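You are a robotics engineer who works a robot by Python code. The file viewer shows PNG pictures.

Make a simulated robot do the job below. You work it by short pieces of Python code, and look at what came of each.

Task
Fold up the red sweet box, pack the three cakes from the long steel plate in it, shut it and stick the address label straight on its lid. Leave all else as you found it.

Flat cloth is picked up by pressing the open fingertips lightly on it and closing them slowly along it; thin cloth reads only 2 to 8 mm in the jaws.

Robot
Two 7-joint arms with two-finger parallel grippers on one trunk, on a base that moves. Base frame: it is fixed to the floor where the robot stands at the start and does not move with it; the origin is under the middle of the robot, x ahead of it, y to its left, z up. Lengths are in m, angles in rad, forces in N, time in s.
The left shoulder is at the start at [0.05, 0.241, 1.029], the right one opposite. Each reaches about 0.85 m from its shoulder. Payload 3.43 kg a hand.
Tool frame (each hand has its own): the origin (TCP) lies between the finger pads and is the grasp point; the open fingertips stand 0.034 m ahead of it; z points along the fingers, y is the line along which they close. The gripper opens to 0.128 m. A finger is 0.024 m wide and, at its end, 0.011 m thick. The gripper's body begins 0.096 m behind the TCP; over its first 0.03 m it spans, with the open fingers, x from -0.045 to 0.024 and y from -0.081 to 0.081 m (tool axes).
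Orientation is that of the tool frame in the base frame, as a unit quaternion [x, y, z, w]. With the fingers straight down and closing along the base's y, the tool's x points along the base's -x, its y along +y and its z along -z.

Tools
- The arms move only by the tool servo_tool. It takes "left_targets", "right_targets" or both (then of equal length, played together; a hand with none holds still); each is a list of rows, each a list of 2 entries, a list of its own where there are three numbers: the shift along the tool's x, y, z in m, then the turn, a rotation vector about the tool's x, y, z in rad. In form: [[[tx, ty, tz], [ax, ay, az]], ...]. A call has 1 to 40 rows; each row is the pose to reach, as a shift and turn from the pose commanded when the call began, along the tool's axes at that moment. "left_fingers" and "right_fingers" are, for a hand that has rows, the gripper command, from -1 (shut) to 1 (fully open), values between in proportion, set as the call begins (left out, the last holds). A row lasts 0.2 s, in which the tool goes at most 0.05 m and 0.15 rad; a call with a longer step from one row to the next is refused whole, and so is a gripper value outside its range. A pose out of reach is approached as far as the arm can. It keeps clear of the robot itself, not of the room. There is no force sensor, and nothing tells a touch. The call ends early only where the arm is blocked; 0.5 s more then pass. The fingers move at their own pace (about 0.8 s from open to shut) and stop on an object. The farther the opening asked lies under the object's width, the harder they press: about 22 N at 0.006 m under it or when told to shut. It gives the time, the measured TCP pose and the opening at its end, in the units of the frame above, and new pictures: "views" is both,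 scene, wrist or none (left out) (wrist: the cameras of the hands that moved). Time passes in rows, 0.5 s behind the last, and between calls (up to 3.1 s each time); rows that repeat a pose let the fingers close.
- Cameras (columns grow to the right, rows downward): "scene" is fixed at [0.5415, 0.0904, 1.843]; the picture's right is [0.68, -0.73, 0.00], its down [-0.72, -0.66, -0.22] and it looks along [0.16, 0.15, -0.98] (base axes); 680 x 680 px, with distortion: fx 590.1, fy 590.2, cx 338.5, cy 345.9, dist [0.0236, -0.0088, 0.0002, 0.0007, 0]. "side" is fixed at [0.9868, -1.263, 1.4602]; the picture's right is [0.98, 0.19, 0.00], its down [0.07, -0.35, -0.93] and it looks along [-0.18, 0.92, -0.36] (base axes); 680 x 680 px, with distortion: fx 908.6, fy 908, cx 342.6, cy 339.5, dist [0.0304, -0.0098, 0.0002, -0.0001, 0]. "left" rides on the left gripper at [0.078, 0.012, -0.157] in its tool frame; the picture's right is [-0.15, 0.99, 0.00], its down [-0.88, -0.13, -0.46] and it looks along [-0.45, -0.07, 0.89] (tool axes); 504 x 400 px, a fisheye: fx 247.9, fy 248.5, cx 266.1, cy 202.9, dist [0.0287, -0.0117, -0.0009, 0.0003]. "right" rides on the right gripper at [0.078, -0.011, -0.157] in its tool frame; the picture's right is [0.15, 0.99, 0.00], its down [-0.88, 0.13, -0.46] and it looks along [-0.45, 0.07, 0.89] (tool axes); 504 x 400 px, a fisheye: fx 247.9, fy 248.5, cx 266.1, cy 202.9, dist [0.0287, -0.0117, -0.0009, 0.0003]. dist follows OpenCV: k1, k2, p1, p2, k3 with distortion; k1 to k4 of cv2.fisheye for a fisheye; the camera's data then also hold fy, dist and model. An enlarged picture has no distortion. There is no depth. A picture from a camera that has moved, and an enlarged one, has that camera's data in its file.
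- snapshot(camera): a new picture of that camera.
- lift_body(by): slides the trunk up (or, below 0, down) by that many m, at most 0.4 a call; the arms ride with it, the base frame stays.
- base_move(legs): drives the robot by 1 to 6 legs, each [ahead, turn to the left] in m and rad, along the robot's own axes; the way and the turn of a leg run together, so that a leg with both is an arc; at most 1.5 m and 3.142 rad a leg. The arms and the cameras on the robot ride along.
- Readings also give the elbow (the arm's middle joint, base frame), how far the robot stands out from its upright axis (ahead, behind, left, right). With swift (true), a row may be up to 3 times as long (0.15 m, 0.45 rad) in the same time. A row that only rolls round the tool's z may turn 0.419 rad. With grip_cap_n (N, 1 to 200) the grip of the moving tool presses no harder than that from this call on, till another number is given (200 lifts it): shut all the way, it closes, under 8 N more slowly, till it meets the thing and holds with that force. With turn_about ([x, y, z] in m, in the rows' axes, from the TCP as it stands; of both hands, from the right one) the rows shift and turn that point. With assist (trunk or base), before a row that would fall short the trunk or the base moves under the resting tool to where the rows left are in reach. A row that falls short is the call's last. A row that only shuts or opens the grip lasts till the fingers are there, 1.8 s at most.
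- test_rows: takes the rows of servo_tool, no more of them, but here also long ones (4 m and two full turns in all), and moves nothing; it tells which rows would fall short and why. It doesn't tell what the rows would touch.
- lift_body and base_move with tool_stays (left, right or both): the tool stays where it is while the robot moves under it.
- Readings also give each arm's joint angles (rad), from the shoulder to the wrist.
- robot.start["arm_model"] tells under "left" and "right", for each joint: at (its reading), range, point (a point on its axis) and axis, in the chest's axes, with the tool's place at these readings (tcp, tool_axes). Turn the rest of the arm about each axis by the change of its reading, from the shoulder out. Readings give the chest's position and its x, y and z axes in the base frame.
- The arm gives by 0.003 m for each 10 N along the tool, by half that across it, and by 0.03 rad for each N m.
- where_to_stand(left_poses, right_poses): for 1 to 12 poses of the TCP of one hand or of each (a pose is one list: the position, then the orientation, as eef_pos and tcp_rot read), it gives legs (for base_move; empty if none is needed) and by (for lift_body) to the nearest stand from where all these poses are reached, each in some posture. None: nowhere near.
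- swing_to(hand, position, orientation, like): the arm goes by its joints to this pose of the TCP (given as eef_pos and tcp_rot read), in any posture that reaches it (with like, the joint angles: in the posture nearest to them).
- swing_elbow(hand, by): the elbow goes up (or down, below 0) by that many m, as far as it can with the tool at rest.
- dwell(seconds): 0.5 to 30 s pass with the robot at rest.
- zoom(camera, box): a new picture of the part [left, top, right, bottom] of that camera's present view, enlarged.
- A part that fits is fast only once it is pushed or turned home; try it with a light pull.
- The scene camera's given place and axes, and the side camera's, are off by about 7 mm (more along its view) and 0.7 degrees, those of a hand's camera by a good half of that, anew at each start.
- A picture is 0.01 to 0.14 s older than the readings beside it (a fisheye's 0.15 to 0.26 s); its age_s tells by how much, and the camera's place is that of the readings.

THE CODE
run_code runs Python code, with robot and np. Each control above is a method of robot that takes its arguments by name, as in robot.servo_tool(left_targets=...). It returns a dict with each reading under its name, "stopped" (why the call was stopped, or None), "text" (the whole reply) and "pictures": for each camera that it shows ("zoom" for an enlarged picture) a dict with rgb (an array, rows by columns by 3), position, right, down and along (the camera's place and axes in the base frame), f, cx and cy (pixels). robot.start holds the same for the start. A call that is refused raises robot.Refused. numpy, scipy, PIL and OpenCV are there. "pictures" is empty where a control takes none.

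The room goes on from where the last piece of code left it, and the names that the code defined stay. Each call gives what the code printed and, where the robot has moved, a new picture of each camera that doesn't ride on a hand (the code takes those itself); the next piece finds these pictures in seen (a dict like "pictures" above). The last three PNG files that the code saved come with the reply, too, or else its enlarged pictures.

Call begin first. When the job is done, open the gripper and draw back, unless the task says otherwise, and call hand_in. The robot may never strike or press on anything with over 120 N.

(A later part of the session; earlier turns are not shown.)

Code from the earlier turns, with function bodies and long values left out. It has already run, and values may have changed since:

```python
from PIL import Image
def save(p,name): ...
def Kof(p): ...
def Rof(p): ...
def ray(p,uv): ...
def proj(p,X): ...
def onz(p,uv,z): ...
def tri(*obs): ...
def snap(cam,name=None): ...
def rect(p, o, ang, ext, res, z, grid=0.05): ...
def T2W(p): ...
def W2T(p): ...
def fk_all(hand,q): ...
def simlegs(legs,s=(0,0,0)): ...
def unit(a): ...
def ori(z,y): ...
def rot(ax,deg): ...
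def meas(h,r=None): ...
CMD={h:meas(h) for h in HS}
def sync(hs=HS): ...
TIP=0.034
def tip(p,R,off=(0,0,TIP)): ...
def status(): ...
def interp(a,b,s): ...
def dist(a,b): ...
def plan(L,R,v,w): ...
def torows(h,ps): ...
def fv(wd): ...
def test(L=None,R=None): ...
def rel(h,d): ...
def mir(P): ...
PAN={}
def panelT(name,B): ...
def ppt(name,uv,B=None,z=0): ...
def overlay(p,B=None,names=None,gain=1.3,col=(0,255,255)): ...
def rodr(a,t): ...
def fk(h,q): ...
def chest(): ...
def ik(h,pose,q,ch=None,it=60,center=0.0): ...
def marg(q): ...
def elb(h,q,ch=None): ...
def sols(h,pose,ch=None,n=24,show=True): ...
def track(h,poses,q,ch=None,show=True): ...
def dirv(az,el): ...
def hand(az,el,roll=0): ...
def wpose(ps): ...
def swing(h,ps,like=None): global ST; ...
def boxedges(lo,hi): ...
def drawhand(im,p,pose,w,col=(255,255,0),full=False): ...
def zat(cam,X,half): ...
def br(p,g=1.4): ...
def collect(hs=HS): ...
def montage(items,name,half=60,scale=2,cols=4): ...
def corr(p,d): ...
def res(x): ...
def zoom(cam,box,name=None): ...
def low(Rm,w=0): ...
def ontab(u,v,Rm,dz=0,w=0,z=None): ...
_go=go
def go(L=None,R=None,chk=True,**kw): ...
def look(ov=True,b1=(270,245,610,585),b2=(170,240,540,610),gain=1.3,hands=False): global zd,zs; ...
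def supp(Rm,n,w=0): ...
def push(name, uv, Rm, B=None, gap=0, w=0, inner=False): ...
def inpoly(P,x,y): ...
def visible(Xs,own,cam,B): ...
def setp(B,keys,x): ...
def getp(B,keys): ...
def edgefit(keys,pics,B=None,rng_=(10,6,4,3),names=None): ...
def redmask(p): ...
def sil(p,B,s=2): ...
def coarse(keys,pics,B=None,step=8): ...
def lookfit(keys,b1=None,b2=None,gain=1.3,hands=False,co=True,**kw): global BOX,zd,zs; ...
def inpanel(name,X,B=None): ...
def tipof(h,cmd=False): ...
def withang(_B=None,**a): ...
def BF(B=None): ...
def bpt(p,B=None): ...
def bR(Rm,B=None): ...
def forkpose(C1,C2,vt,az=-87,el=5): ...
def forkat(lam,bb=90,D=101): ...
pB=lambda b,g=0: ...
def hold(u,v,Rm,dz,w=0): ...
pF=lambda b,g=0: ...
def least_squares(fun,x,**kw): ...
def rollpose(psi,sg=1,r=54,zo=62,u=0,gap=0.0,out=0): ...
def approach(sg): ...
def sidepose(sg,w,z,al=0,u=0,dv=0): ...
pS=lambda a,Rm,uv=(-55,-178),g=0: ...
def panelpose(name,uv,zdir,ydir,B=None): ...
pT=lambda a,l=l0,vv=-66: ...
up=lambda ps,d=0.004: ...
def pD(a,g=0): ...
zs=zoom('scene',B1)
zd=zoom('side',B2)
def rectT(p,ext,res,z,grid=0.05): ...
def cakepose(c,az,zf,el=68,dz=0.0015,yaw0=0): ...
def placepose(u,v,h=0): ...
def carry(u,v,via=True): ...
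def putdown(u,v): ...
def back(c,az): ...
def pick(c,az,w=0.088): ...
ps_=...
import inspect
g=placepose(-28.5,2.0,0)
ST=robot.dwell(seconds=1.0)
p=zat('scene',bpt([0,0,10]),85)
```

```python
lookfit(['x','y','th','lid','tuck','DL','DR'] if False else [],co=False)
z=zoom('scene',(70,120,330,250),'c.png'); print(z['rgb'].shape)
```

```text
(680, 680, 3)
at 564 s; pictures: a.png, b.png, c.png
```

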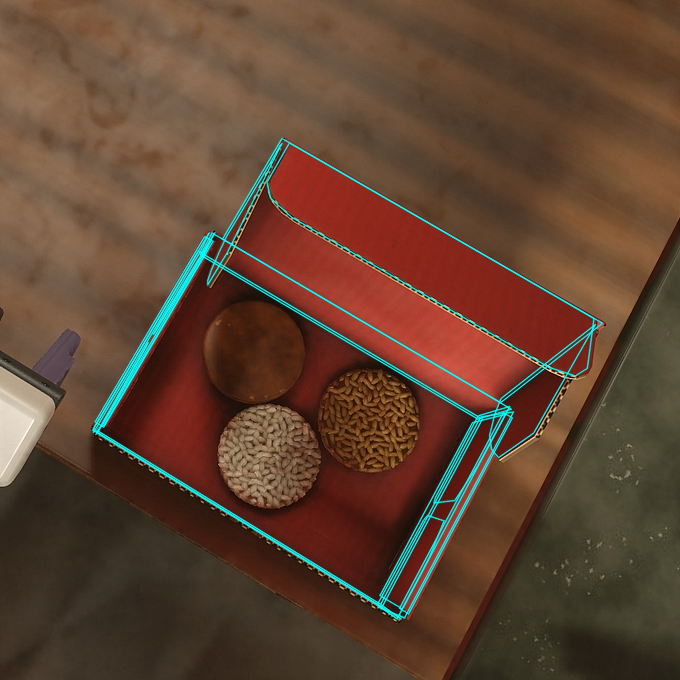

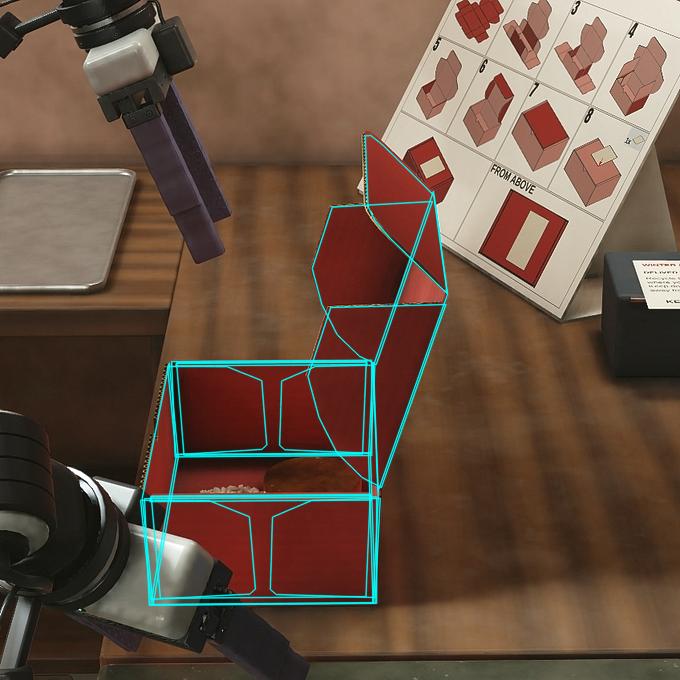

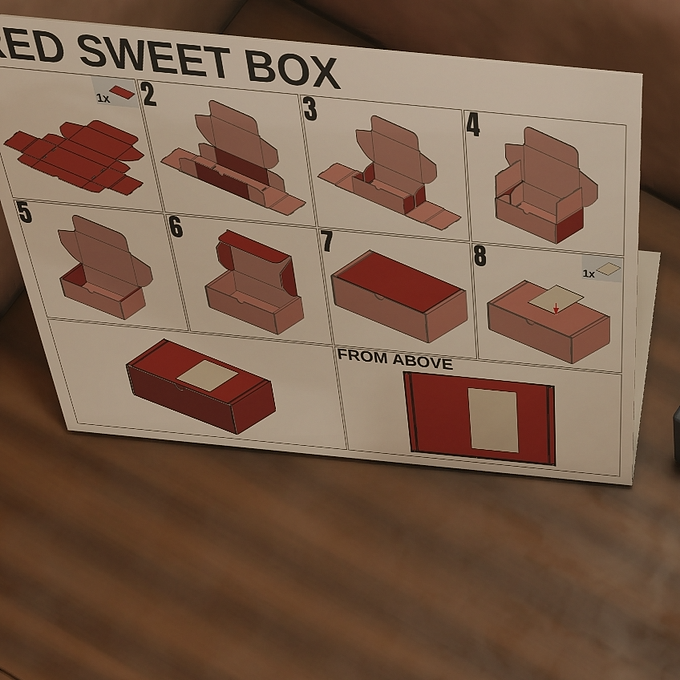

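```python
BOX=edgefit(['u','v','yaw','lid','tuck'],[zs,zd],rng_=(5,4,3))
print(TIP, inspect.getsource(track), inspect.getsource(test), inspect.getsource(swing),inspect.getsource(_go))
WL=0.050; VP=45; B1_=44; FT=10.5
def Bof(phi,t,B=None):
    B=B or BOX; return withang(B,lid=180-phi-B['a']['B'],tuck=t)
def tuckpose(phi,t,el,gap=0,B=None,b1=None,w=None):
    b1=b1 or B1_; w=w or WL
    C=Bof(phi,t,B); Rm=bR(hand(0,el,-90),B); Rp,_=panelT('tuck',C); n=Rp[:,2]  # inward normal
    outer=(Rm[:,1]@n)>0
    X=ppt('tuck',(295.051+b1+(FT if outer else 0),VP),C,z=-2.8-gap)
    return tip(X,Rm,off=(0,w/2+(FT/1000 if outer else 0),TIP))
def brel(X,B=None):
    Rp,t=BF(B); return (np.array(X)-t)@Rp*1000
def report(phi,t,g,w=None):
    w=w or WL
    C=Bof(phi,t); A=g[0]+g[1]@np.array([0,-w/2,TIP]); A2=g[0]+g[1]@np.array([0,-w/2-FT/1000,TIP]); Bi=g[0]+g[1]@np.array([0,w/2,TIP]); Bo=g[0]+g[1]@np.array([0,w/2+FT/1000,TIP])
    Rp,tp=panelT('lid',C); a=(A-tp)@Rp*1000; a2=(A2-tp)@Rp*1000
    Rq,tq=panelT('tuck',C); b=(Bi-tq)@Rq*1000
    T=brel(ppt('tuck',(366.5,0),C,z=-2.8))
    print(f'phi {phi:.1f} t {t:.1f}: A a={295-a[0]:.1f} gap={-2.8-max(a[2],a2[2]):.1f} | B b={b[0]-295:.1f} gap={-2.8-b[2]:.1f} Bi',brel(Bi)[[0,2]].round(1),'Bo',brel(Bo)[[0,2]].round(1),'T',T[[0,2]].round(1))
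phi0=180-BOX['a']['B']-BOX['a']['lid']; t0=BOX['a']['tuck']; print(phi0,t0)
KEY=np.array([(phi0,t0,72),(98,66,72),(88,72,72),(78,81,72),(65,91,72),(55,94,72),(45,97,68),(37,101,61),(32,103,56),(28,103,52),(24.5,102,49)])
for k in KEY: report(k[0],k[1],tuckpose(*k))
print('Ftop',brel(ppt('F',(-152.057,0),z=0)),brel(ppt('F',(-152.057,0),z=-2.8)),'spine',brel(ppt('PL',(0,193.85),z=-2.8)),brel(ppt('PL',(0,200.4),z=-2.8)),brel(ppt('SL',(0,193.85),z=-2.8)),brel(ppt('IL',(0,200.4),z=-2.8)))
RHL=hand(-90,68)
def holdL(dz,u=-10,xin=-0.0055): return tip(bpt([u,116.7,78+dz]),bR(RHL),off=(xin,0,TIP))
test(L=[holdL(60),holdL(0)])
g0=tuckpose(*KEY[0],gap=25)
test(R=[(np.array([-0.05,-0.2,1.08]),hand(30,60,-45)),g0]+[tuckpose(*k) for k in KEY])
```

```text
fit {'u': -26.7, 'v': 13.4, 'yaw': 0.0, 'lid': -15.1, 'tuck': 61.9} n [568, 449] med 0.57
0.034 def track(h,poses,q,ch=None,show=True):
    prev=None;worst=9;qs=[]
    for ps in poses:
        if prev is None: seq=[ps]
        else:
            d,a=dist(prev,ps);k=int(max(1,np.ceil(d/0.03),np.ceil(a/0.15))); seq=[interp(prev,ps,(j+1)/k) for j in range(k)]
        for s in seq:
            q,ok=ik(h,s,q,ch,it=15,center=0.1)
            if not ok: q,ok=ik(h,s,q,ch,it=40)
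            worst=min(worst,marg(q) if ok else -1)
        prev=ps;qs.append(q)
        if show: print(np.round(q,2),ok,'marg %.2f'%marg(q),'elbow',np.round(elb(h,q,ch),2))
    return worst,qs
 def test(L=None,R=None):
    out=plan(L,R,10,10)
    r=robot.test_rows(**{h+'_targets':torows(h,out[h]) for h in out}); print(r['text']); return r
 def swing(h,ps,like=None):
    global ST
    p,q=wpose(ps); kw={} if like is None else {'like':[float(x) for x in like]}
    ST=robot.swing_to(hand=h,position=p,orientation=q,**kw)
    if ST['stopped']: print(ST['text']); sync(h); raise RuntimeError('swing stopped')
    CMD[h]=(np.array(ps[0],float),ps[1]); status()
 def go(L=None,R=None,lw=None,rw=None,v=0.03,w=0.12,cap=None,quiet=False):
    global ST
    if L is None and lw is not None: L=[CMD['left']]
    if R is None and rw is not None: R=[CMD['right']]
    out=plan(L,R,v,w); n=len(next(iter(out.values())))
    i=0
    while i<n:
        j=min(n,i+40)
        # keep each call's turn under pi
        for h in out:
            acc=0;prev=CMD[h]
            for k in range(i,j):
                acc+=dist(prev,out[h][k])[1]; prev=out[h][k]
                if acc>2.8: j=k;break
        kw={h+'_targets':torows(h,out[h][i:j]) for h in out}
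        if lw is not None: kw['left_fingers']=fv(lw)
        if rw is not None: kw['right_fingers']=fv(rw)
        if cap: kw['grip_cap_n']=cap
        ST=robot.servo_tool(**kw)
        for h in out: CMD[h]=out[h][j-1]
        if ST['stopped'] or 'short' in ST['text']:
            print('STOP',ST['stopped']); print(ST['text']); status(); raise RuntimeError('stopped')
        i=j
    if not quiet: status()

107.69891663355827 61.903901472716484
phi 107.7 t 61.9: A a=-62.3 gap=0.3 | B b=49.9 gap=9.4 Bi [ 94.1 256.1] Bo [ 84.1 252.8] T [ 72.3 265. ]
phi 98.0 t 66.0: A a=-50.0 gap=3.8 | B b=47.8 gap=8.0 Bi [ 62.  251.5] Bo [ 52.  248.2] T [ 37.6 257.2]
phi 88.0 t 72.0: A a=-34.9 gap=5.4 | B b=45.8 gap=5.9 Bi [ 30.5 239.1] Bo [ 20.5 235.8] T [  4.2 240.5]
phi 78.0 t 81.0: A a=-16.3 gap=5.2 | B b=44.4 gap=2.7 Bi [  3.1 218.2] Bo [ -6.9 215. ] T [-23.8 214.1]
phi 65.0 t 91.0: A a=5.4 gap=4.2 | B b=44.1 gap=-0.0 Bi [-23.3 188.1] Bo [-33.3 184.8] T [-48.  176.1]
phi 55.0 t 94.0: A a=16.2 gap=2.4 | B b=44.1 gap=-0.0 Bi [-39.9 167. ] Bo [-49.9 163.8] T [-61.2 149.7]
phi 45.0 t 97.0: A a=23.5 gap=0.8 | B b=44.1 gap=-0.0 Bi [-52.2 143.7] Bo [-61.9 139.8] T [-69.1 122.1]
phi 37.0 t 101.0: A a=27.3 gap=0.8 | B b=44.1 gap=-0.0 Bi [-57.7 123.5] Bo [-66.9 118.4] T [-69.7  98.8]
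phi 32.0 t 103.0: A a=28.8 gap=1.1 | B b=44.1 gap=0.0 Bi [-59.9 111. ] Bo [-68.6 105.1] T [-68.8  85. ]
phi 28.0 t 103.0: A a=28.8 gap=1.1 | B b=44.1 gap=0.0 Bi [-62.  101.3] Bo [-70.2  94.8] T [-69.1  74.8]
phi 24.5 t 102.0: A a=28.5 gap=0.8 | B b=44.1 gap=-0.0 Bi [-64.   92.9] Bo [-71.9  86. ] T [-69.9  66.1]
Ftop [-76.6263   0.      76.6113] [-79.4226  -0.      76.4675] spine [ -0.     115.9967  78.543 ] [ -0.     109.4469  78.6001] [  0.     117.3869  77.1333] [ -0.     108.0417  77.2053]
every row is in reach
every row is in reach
at 564 s; pictures: scene, side
```

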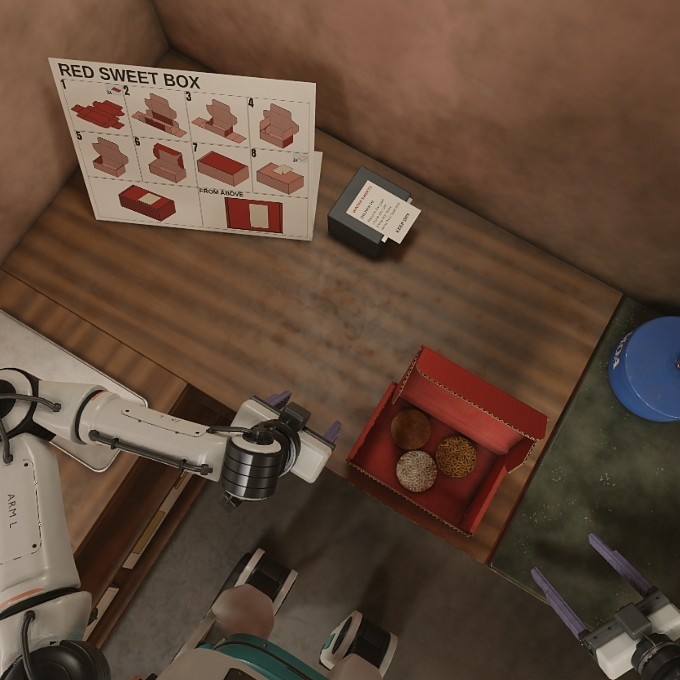

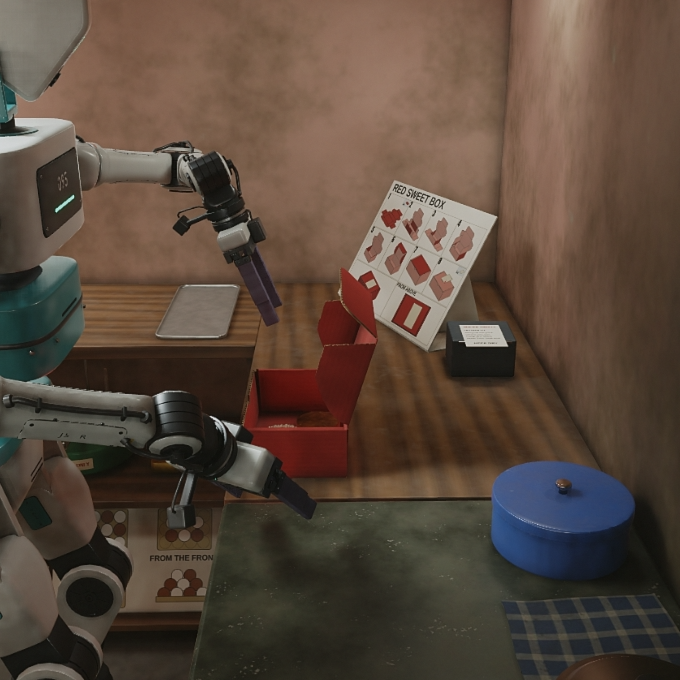

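```python
KEY=np.array([(phi0,t0,72),(98,66,72),(88,72,72),(78,81,72),(65,91,71),(55,94,69),(45,97,63),(37,101,56),(32,103,52),(28,103,48),(24.5,102,45)])
for k in KEY[4:]: report(k[0],k[1],tuckpose(*k))
def holdL(dz,u=-10,xin=-0.0055): return tip(bpt([u,117.2+min(dz,0)*0.15,78.5+dz]),bR(RHL),off=(xin,0,TIP))
go(L=holdL(60),lw=0.0,v=0.025,quiet=True)
go(L=holdL(6),v=0.012,quiet=True)
g0=tuckpose(*KEY[0],gap=25)
go(R=[(np.array([-0.05,-0.2,1.08]),hand(30,60,-45)),(g0[0]+np.array([0,0,0.02]),g0[1])],rw=WL,v=0.03)
lookfit([],hands=True,b2=(150,130,480,460))
```

```text
phi 65.0 t 91.0: A a=4.5 gap=4.3 | B b=44.1 gap=-0.0 Bi [-23.3 188.1] Bo [-33.3 184.7] T [-48.  176.1]
phi 55.0 t 94.0: A a=13.7 gap=3.1 | B b=44.1 gap=0.0 Bi [-39.9 167. ] Bo [-49.7 163.2] T [-61.2 149.7]
phi 45.0 t 97.0: A a=19.4 gap=2.3 | B b=44.1 gap=-0.0 Bi [-52.2 143.7] Bo [-61.5 139. ] T [-69.1 122.1]
phi 37.0 t 101.0: A a=23.2 gap=2.4 | B b=44.1 gap=-0.0 Bi [-57.7 123.5] Bo [-66.4 117.6] T [-69.7  98.8]
phi 32.0 t 103.0: A a=25.6 gap=2.4 | B b=44.1 gap=0.0 Bi [-59.9 111. ] Bo [-68.1 104.5] T [-68.8  85. ]
phi 28.0 t 103.0: A a=25.6 gap=2.4 | B b=44.1 gap=0.0 Bi [-62.  101.3] Bo [-69.8  94.3] T [-69.1  74.8]
phi 24.5 t 102.0: A a=25.2 gap=2.1 | B b=44.1 gap=-0.0 Bi [-64.   92.9] Bo [-71.4  85.5] T [-69.9  66.1]
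left tip [-39.1 132.3 864.5] err [-2.4 -3.4 -1.3] rerr [ 0.  -0.1 -0.1] w 0.0001 q [ 1.21  0.76 -1.32  1.72  1.55 -1.3  -0.69]
right tip [ 109.1   60.  1085. ] err [0.  1.7 0.4] rerr [-0.2  0.2  0. ] w 0.0503 q [ 1.73 -0.17 -1.2   0.74  1.17 -1.72 -0.72]
chest [-0.5102  0.02    1.1892] t 573.1
at 573 s; pictures: scene, side, a.png, b.png
```

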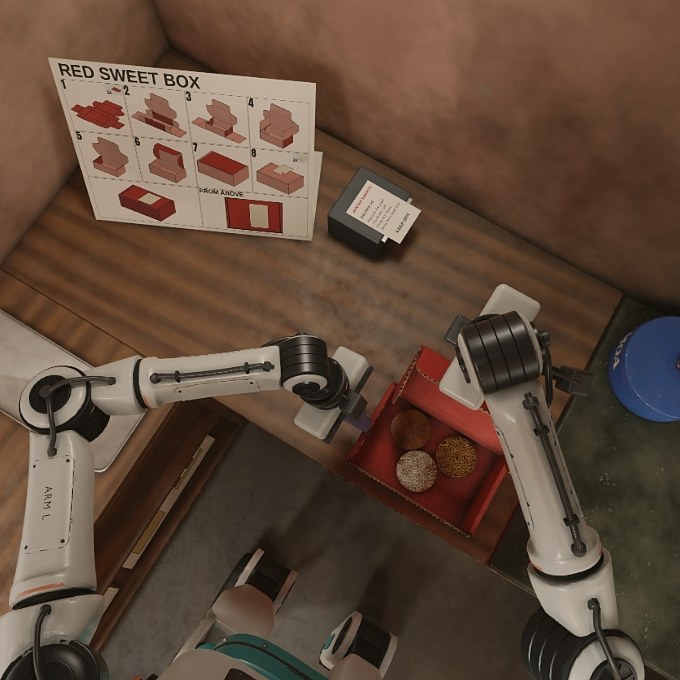

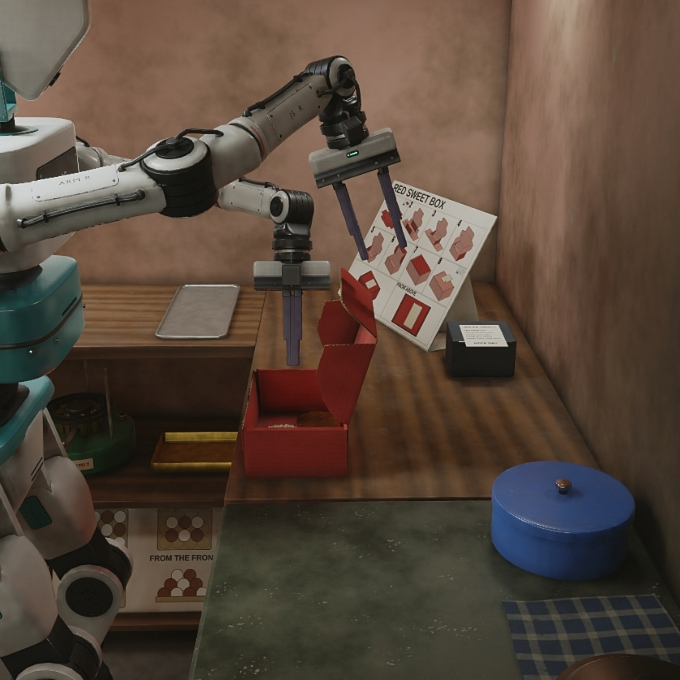

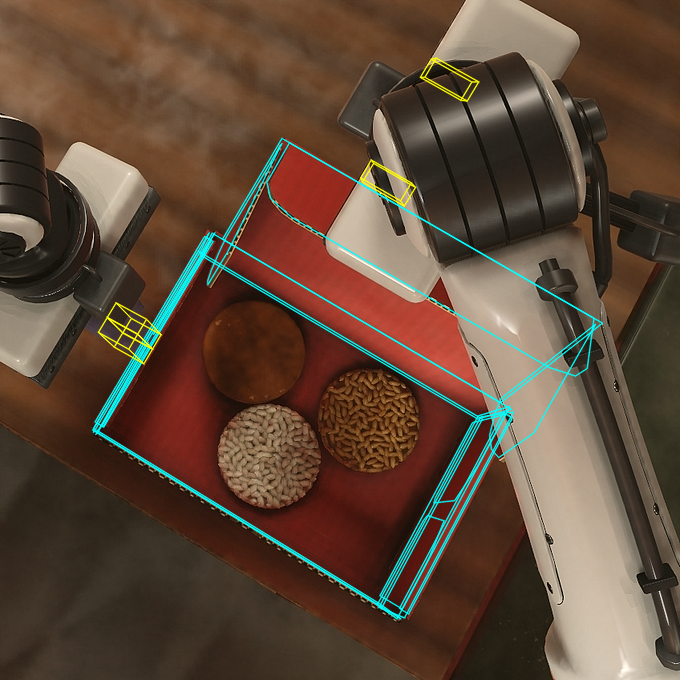

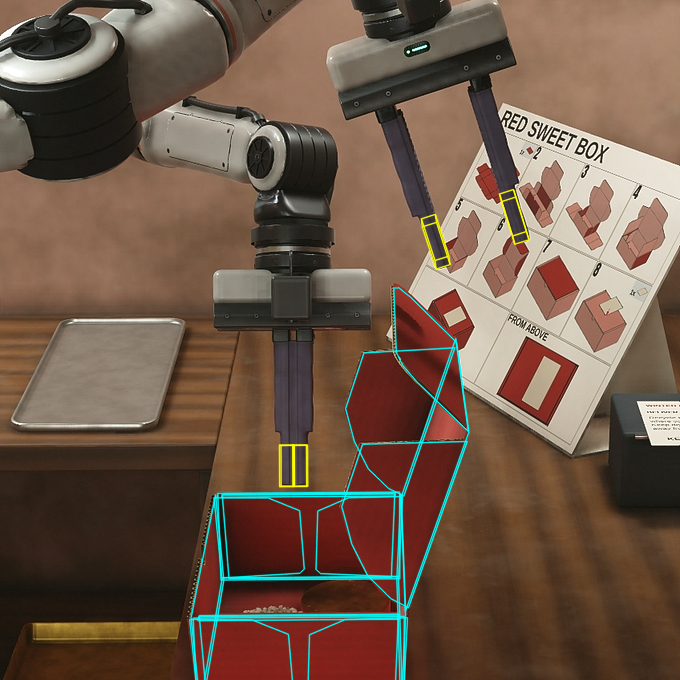

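```python
def sh(g,d): return (g[0]+np.array(d,float)/1000,g[1])
def tiperr(h): return ((tipof(h)-tipof(h,cmd=True))*1000).round(1)
for dz in (5,1.5,-1,-3.5,-6):
    go(L=sh(holdL(dz),[0,3.2,0]),v=0.004,quiet=True)
    p,Rm=meas('left'); print(dz,tiperr('left'),'inner edge',brel(p+Rm@np.array([-0.012,0,TIP])).round(1))
p=zat('scene',bpt([-10,112,78]),40); Image.fromarray(br(p,1.4)).save('a.png')
q=snap('left','b.png')
```

```text
5 [-2.4 -1.6 -1.4] inner edge [-12.4 112.8  84.6]
1.5 [-2.5 -1.6 -1.2] inner edge [-12.5 112.8  81.3]
-1 [-1.9 -1.8 -0.5] inner edge [-12.  112.4  79.5]
-3.5 [-1.9 -1.7  1.7] inner edge [-12.  112.2  79.2]
-6 [-2.  -1.7  3.5] inner edge [-12.1 111.8  78.5]
at 576 s; pictures: scene, side, a.png, b.png
```

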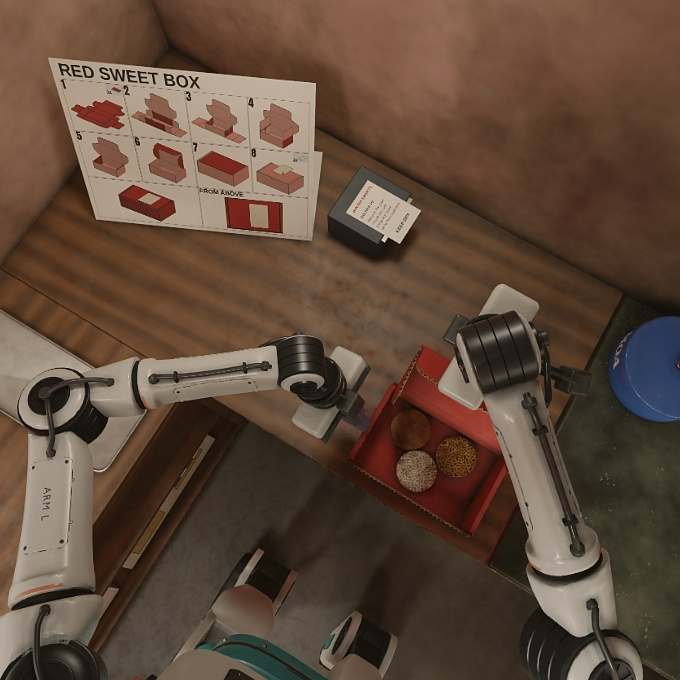

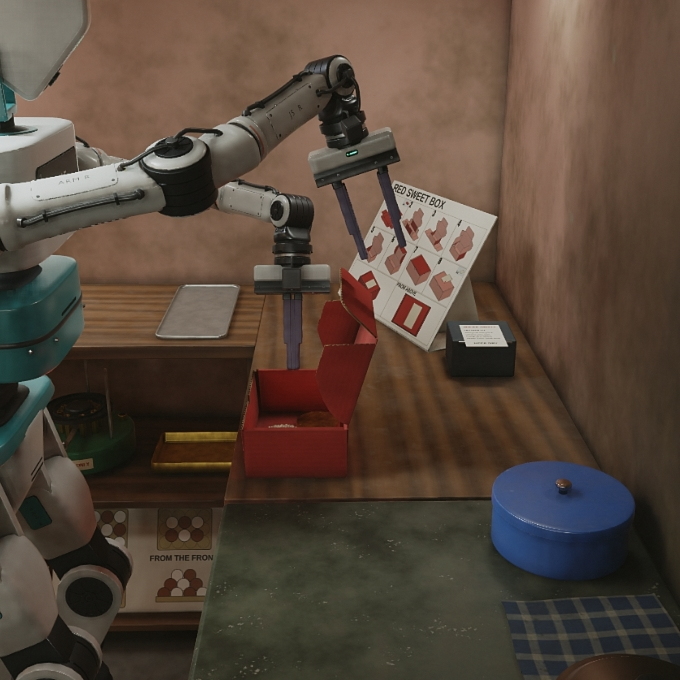

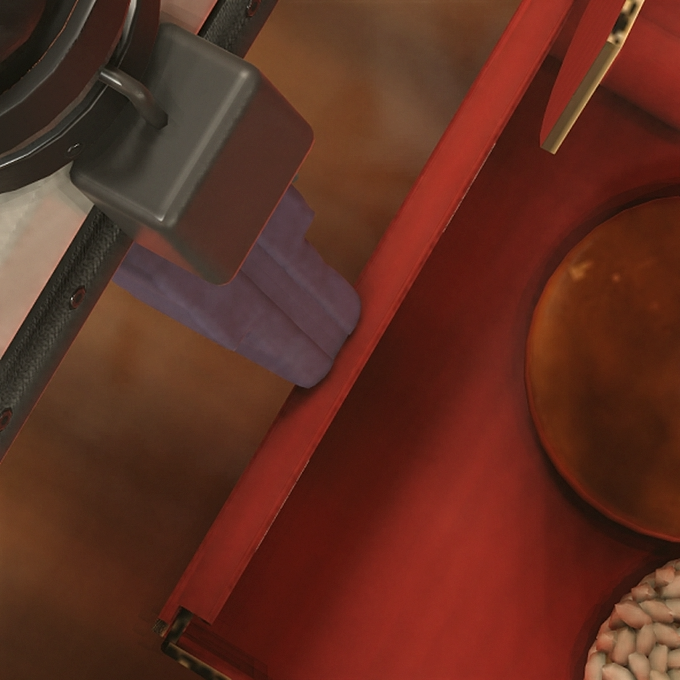

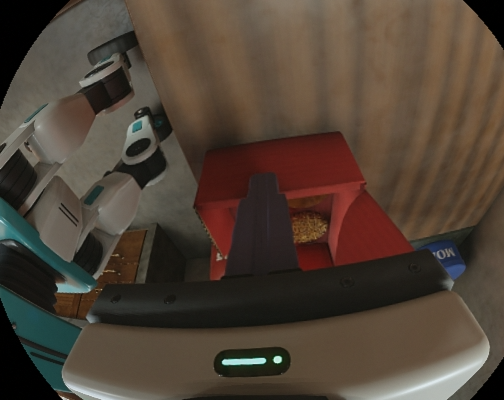

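```python
go(L=sh(holdL(2),[0,3.2,0]),v=0.004,quiet=True)
go(L=sh(holdL(2),[0,1.2,0]),v=0.004,quiet=True)
go(L=sh(holdL(-6.5),[0,1.4,0]),v=0.003,quiet=True)
p,Rm=meas('left'); print(tiperr('left'),'inner edge',brel(p+Rm@np.array([-0.012,0,TIP])).round(1))
def kpath(s0,s1,step=0.25):
    ss=np.arange(s0,s1+1e-6,step)[1:]
    return [tuckpose(*[np.interp(s,np.arange(len(KEY)),KEY[:,j]) for j in range(3)]) for s in ss]
go(R=tuckpose(*KEY[0],gap=8),v=0.015,quiet=True)
go(R=tuckpose(*KEY[0],gap=0),v=0.004,quiet=True); print(tiperr('right'))
go(R=kpath(0,2),v=0.008,quiet=True); print(tiperr('right'),tiperr('left'))
BOX=Bof(*KEY[2,:2]); lookfit(['u','v','yaw','lid','tuck','DL','DR'],hands=True,b2=(150,180,480,510),co=False)
```

```text
[-2.4 -1.9  4.5] inner edge [-12.5 109.7  79. ]
[ 0.5  0.5 -0. ]
[0.3 1.4 0.8] [-2.5 -2.   4.5]
fit {'u': -27.1, 'v': 12.3, 'yaw': -0.0, 'lid': 1.9, 'tuck': 75.0, 'DL': 93.5, 'DR': 91.0} n [340, 448] med 0.58
at 583 s; pictures: scene, side, a.png, b.png
```

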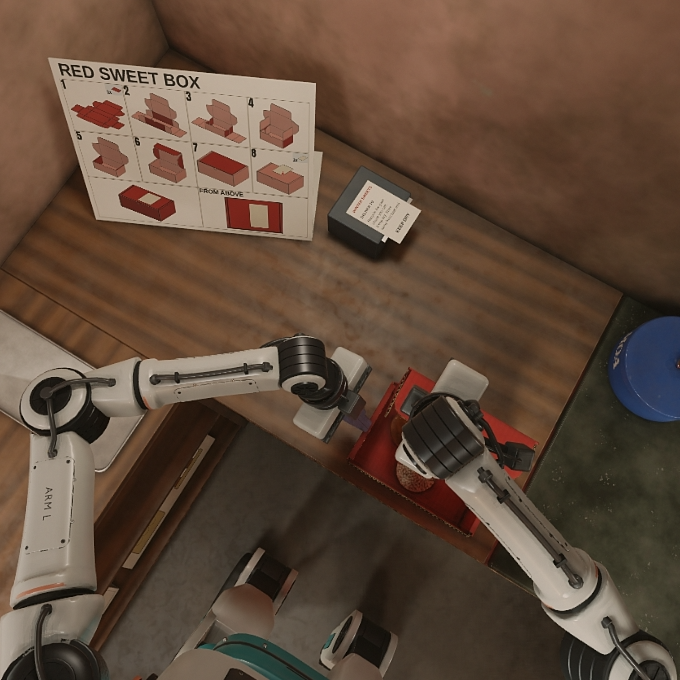

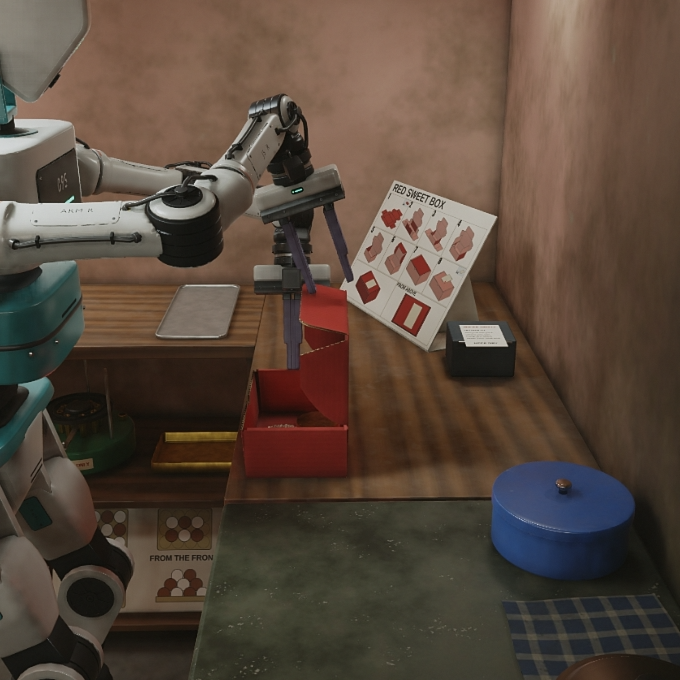

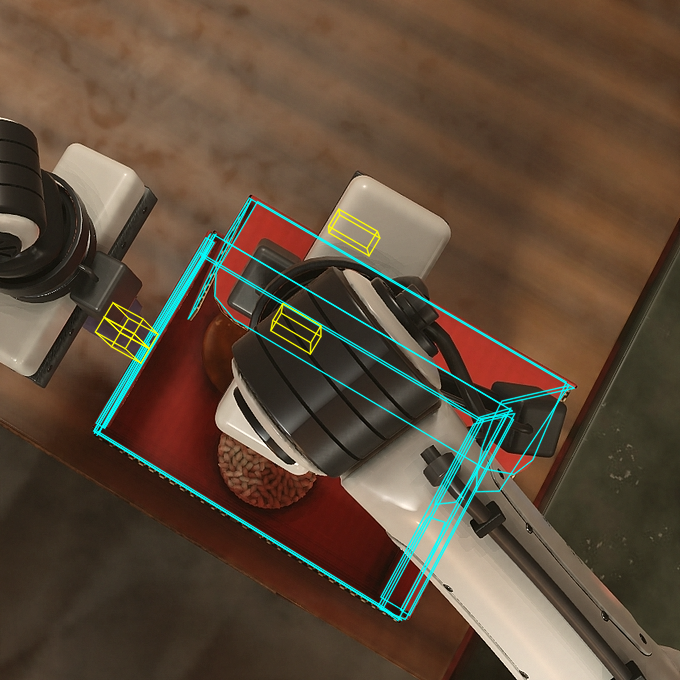

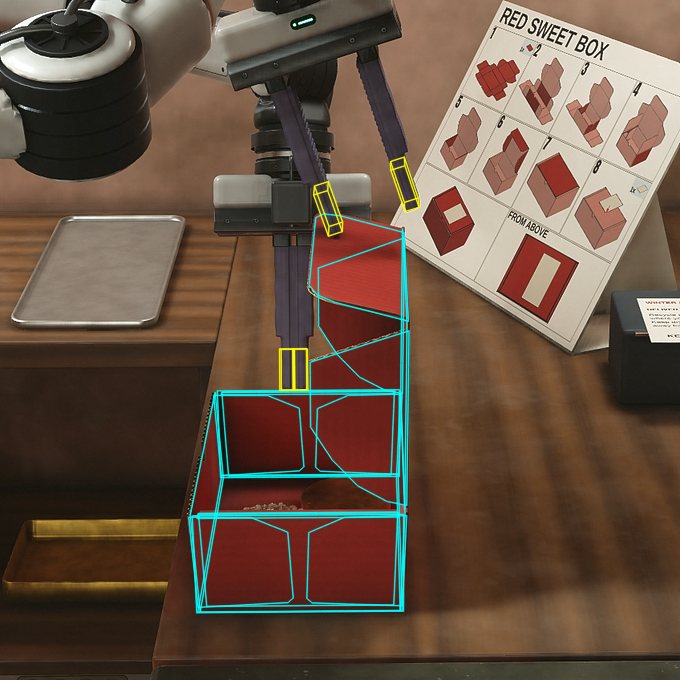

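```python
def nowrep():
    report(180-BOX['a']['B']-BOX['a']['lid'],BOX['a']['tuck'],meas('right'),ST['right_grip_width']); print('errs R',tiperr('right'),'L',tiperr('left'),'w',ST['right_grip_width'])
nowrep()
KEY[3]=(78,84,72); KEY[4]=(66,92,71)
B1_=47
go(R=[tuckpose(86,77,72)]+kpath(2.5,3),v=0.006,quiet=True)
BOX=Bof(*KEY[3,:2]); lookfit(['lid','tuck'],hands=True,b2=(150,180,480,510),co=False); nowrep()
```

```text
phi 90.7 t 75.0: A a=-35.8 gap=-2.4 | B b=51.7 gap=5.2 Bi [ 31.1 239.8] Bo [ 21.1 236.6] T [ 10.7 240.2]
errs R [0.3 1.4 0.8] L [-2.5 -2.   4.5] w 0.0499
fit {'lid': 12.5, 'tuck': 81.4} n [255, 457] med 0.58
phi 80.0 t 81.4: A a=-13.9 gap=-3.7 | B b=52.5 gap=-2.5 Bi [  0.3 215.1] Bo [ -9.7 211.9] T [-18.8 217.2]
errs R [0.1 2.  0.1] L [-2.4 -2.   4.5] w 0.0502
at 585 s; pictures: scene, side, a.png, b.png
```

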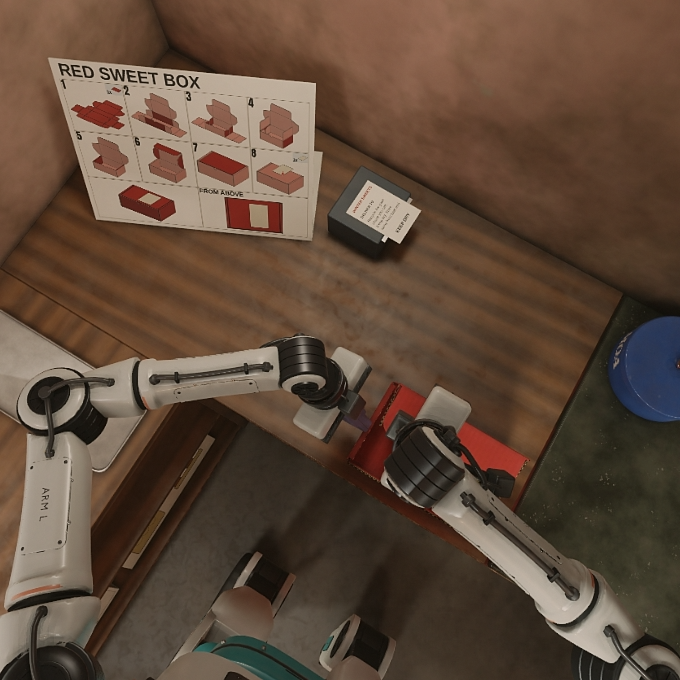

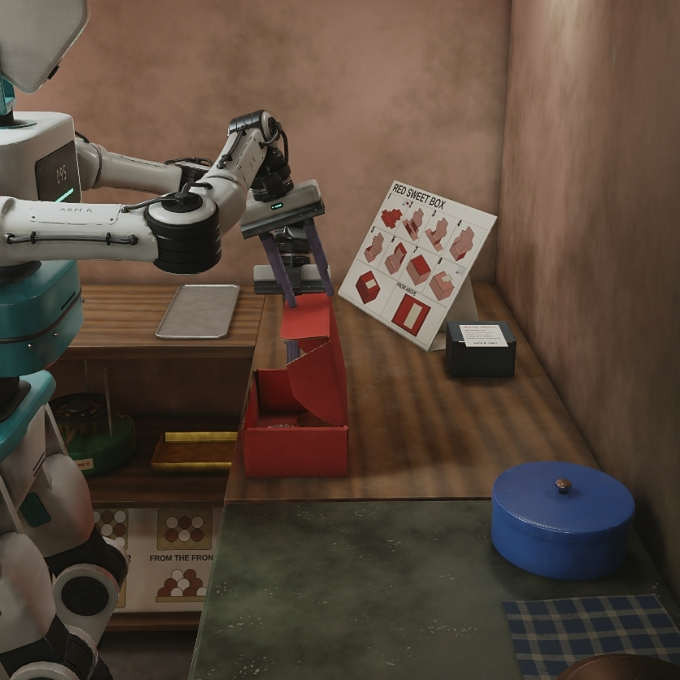

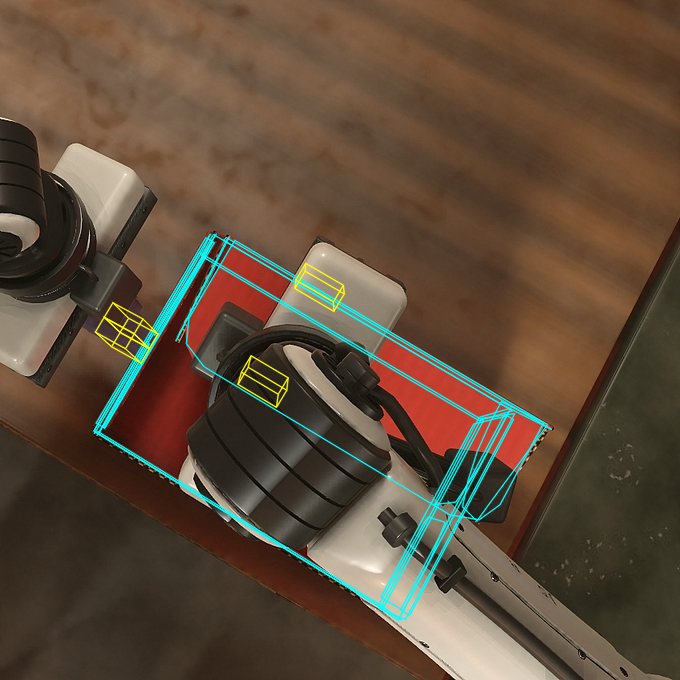

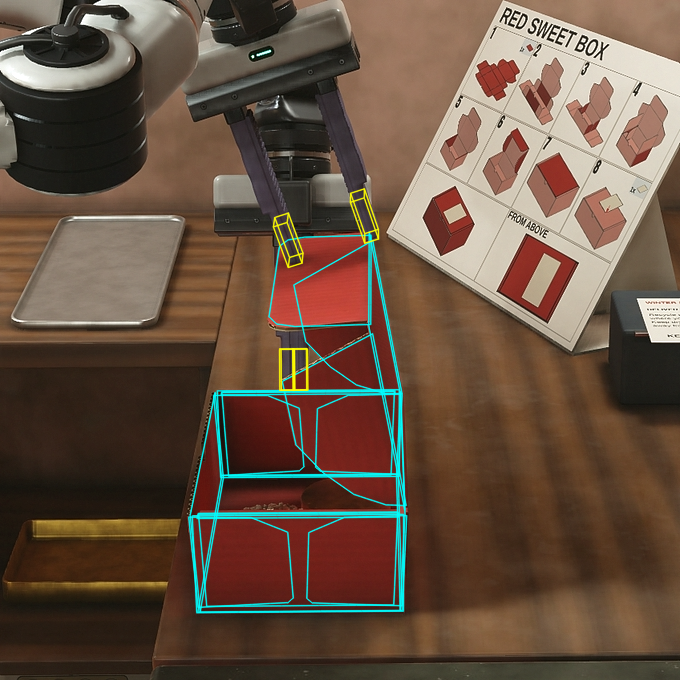

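```python
p=zat('side',bpt([30,0,190]),75); im=br(p,1.5); Image.fromarray(im).save('a.png')
q=snap('right','b.png'); q2=snap('left','c.png')
```

```text
at 585 s; pictures: a.png, b.png, c.png
```

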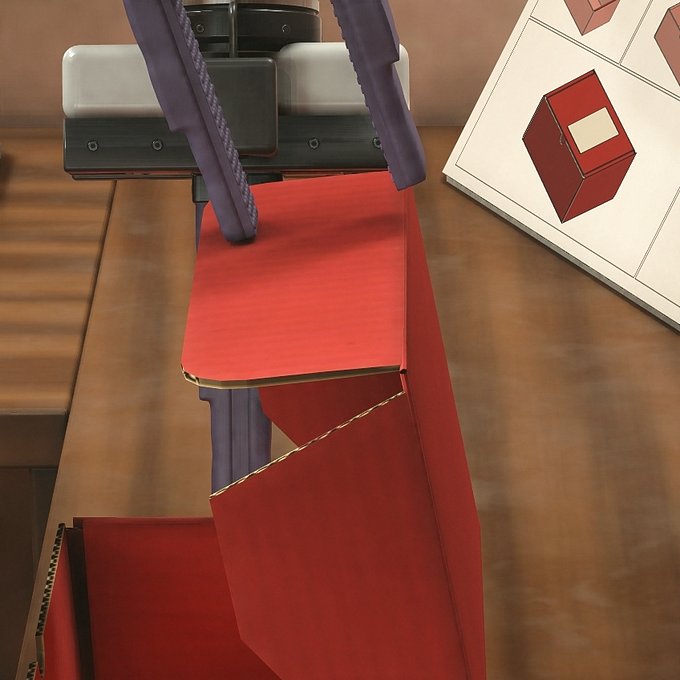

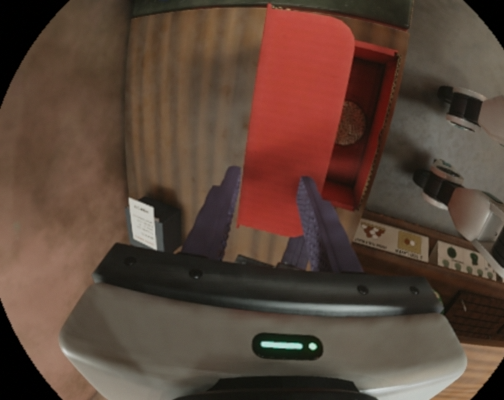

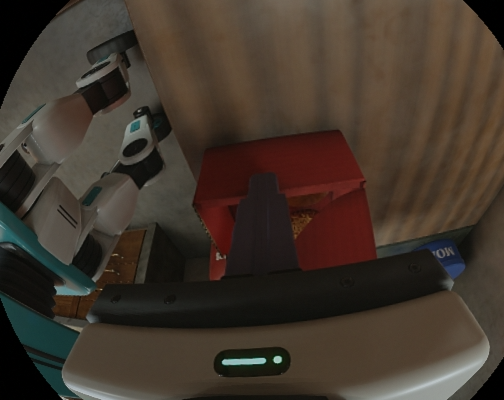

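```python
BOX=withang(tuck=86); BOX=edgefit(['B','lid','tuck'],[p,zs,zd],rng_=(8,5,4,3),names=['lid','tuck','DR','B'])
Image.fromarray(overlay(p,gain=1.5)).save('a.png'); nowrep()
WL=0.060;B1_=50
KEY=np.array([(78,86,72),(72,89,72),(65,92,71),(55,95,70),(45,98,65),(37,101,59),(32,103,55),(28,103,52),(25,102,50)])
for k in KEY: report(k[0],k[1],tuckpose(*k))
```

```text
fit {'B': 86.0, 'lid': 14.7, 'tuck': 79.4} n [110, 73, 157] med 0.51
phi 79.2 t 79.4: A a=-14.3 gap=-3.3 | B b=52.4 gap=-3.1 Bi [  0.3 215.1] Bo [ -9.7 211.9] T [-18.8 218.1]
errs R [0.1 2.  0.1] L [-2.4 -2.   4.5] w 0.0502
phi 78.0 t 86.0: A a=-13.0 gap=8.5 | B b=50.2 gap=1.8 Bi [ -0.6 212.5] Bo [-10.6 209.3] T [-21.4 207.8]
phi 72.0 t 89.0: A a=-2.5 gap=8.6 | B b=50.1 gap=0.2 Bi [-13.2 199.3] Bo [-23.2 196.1] T [-33.7 192.9]
phi 65.0 t 92.0: A a=6.6 gap=8.3 | B b=50.1 gap=-0.0 Bi [-26.4 184.6] Bo [-36.4 181.1] T [-45.6 174.8]
phi 55.0 t 95.0: A a=18.4 gap=6.6 | B b=50.1 gap=-0.0 Bi [-42.1 162.4] Bo [-52.  158.8] T [-58.6 148.6]
phi 45.0 t 98.0: A a=26.0 gap=5.3 | B b=50.1 gap=0.0 Bi [-53.3 138.3] Bo [-62.8 133.9] T [-66.2 121.2]
phi 37.0 t 101.0: A a=30.6 gap=4.9 | B b=50.1 gap=0.0 Bi [-58.4 118. ] Bo [-67.4 112.6] T [-67.8  98.7]
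phi 32.0 t 103.0: A a=33.3 gap=4.8 | B b=50.1 gap=-0.0 Bi [-59.9 105.2] Bo [-68.5  99.2] T [-66.9  84.9]
phi 28.0 t 103.0: A a=34.2 gap=4.4 | B b=50.1 gap=-0.0 Bi [-61.6  95.4] Bo [-69.9  88.9] T [-67.2  74.7]
phi 25.0 t 102.0: A a=34.3 gap=3.8 | B b=50.1 gap=-0.0 Bi [-63.3  88.2] Bo [-71.3  81.4] T [-68.1  67.3]
at 585 s; pictures: a.png
```

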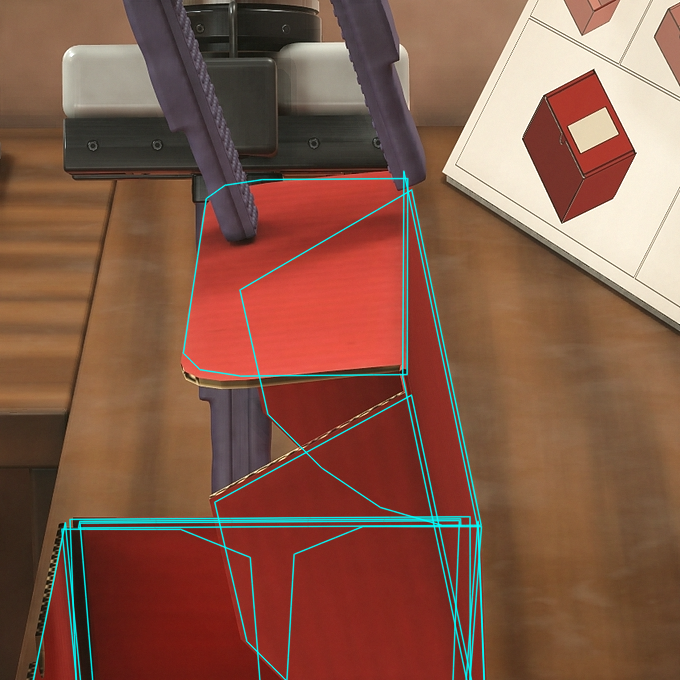

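```python
BOX=withang(B=86.8,lid=13.9,tuck=84)
B1_=51
KEY=np.array([(77,85,72),(72,89,72),(65,92,71),(55,95,71),(45,98,67),(37,101,61),(32,103,57),(28,103,54),(25,102,51)])
print(tuckpose(*KEY[0])[0],CMD['right'][0])
go(R=[tuckpose(*KEY[0])]*3,rw=WL,v=0.005,quiet=True); ST=robot.dwell(seconds=0.8)
go(R=kpath(0,2),v=0.006,quiet=True)
BOX=Bof(*KEY[2,:2])
def look2(c=(0,0,140),half=100):
    global ps_
    ps_=zat('side',bpt(c),half); im=overlay(ps_,gain=1.5,names=['lid','tuck','F']); Image.fromarray(im).save('a.png')
    q=snap('right'); Image.fromarray(br(q,1.3)).resize((882,700),Image.LANCZOS).save('b.png')
    p=zat('scene',bpt([0,0,80]),100); Image.fromarray(br(p,1.5)).save('c.png'); nowrep()
look2()
```

```text
[-0.0141  0.0573  1.0369] [-0.0135  0.0573  1.0385]
phi 65.0 t 92.0: A a=4.4 gap=7.4 | B b=50.6 gap=2.1 Bi [-28.9 186.2] Bo [-38.8 182.8] T [-46.6 174.9]
errs R [-0.6  1.1  2. ] L [-2.3 -2.   4.4] w 0.0598
at 589 s; pictures: scene, side, a.png, b.png, c.png
```

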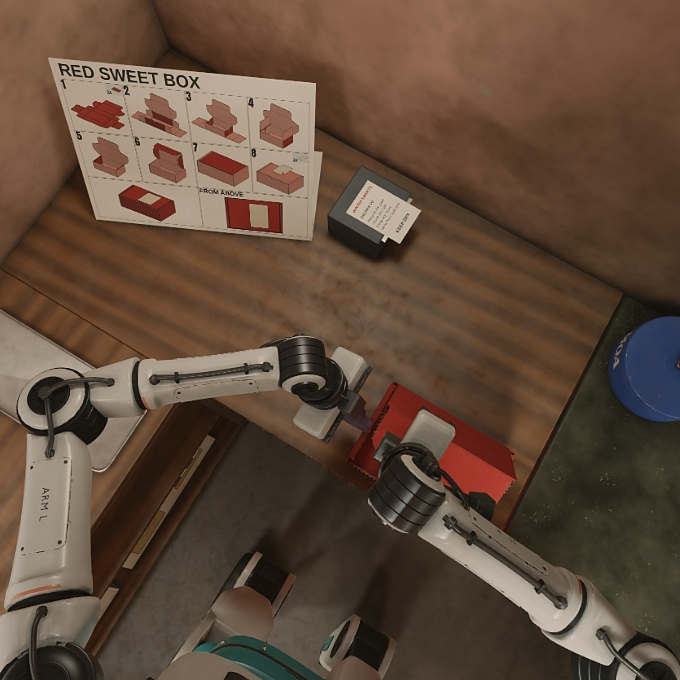

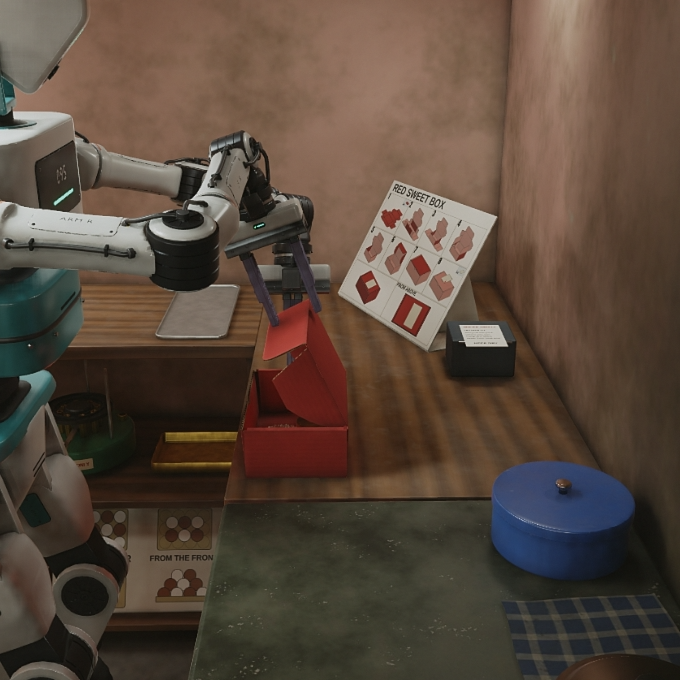

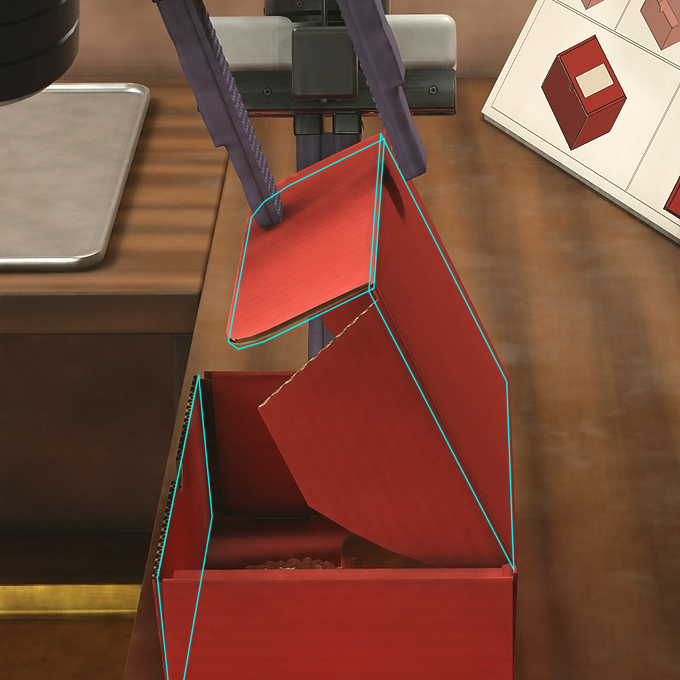

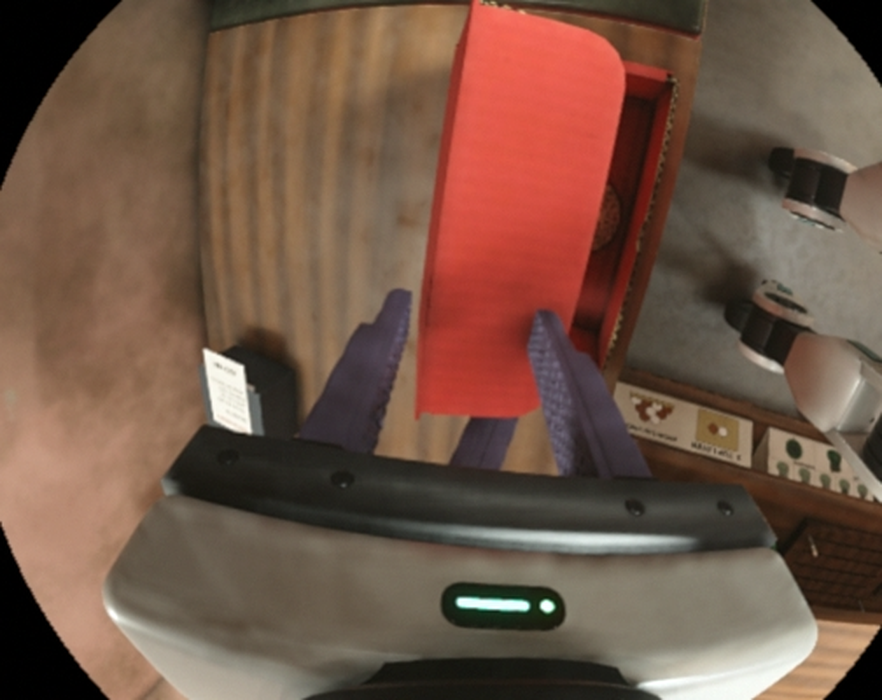

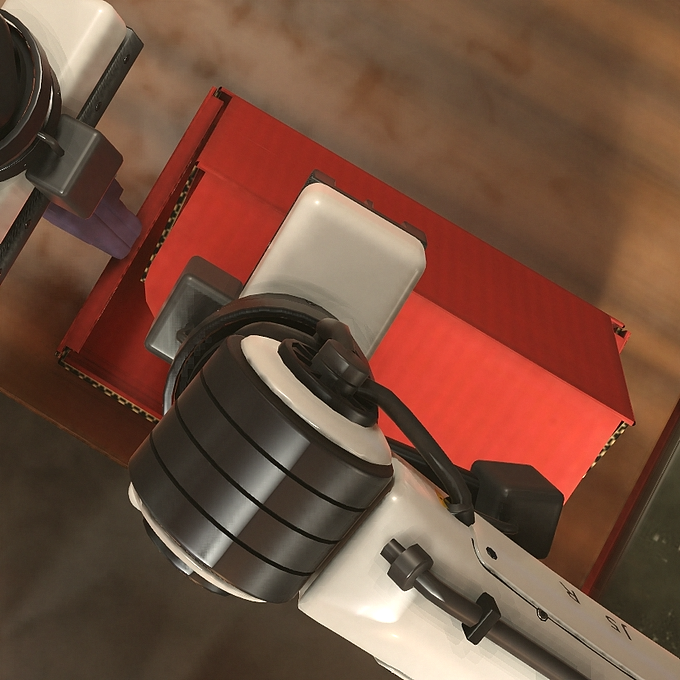

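```python
go(R=kpath(2,3),v=0.006,quiet=True); BOX=Bof(*KEY[3,:2]); nowrep()
go(R=kpath(3,4),v=0.006,quiet=True); BOX=Bof(*KEY[4,:2]); look2((-10,0,120),90)
```

```text
phi 55.0 t 95.0: A a=17.0 gap=6.5 | B b=49.6 gap=2.4 Bi [-44.4 164.6] Bo [-54.3 161.2] T [-59.6 148.7]
errs R [-0.5  1.   2.7] L [-2.3 -2.   4.4] w 0.06
phi 45.0 t 98.0: A a=26.5 gap=3.4 | B b=51.8 gap=2.2 Bi [-57.1 138.3] Bo [-66.8 134.2] T [-67.2 121.3]
errs R [-1.7  2.1  0.9] L [-2.3 -2.   4.5] w 0.061
at 593 s; pictures: scene, side, a.png, b.png, c.png
```

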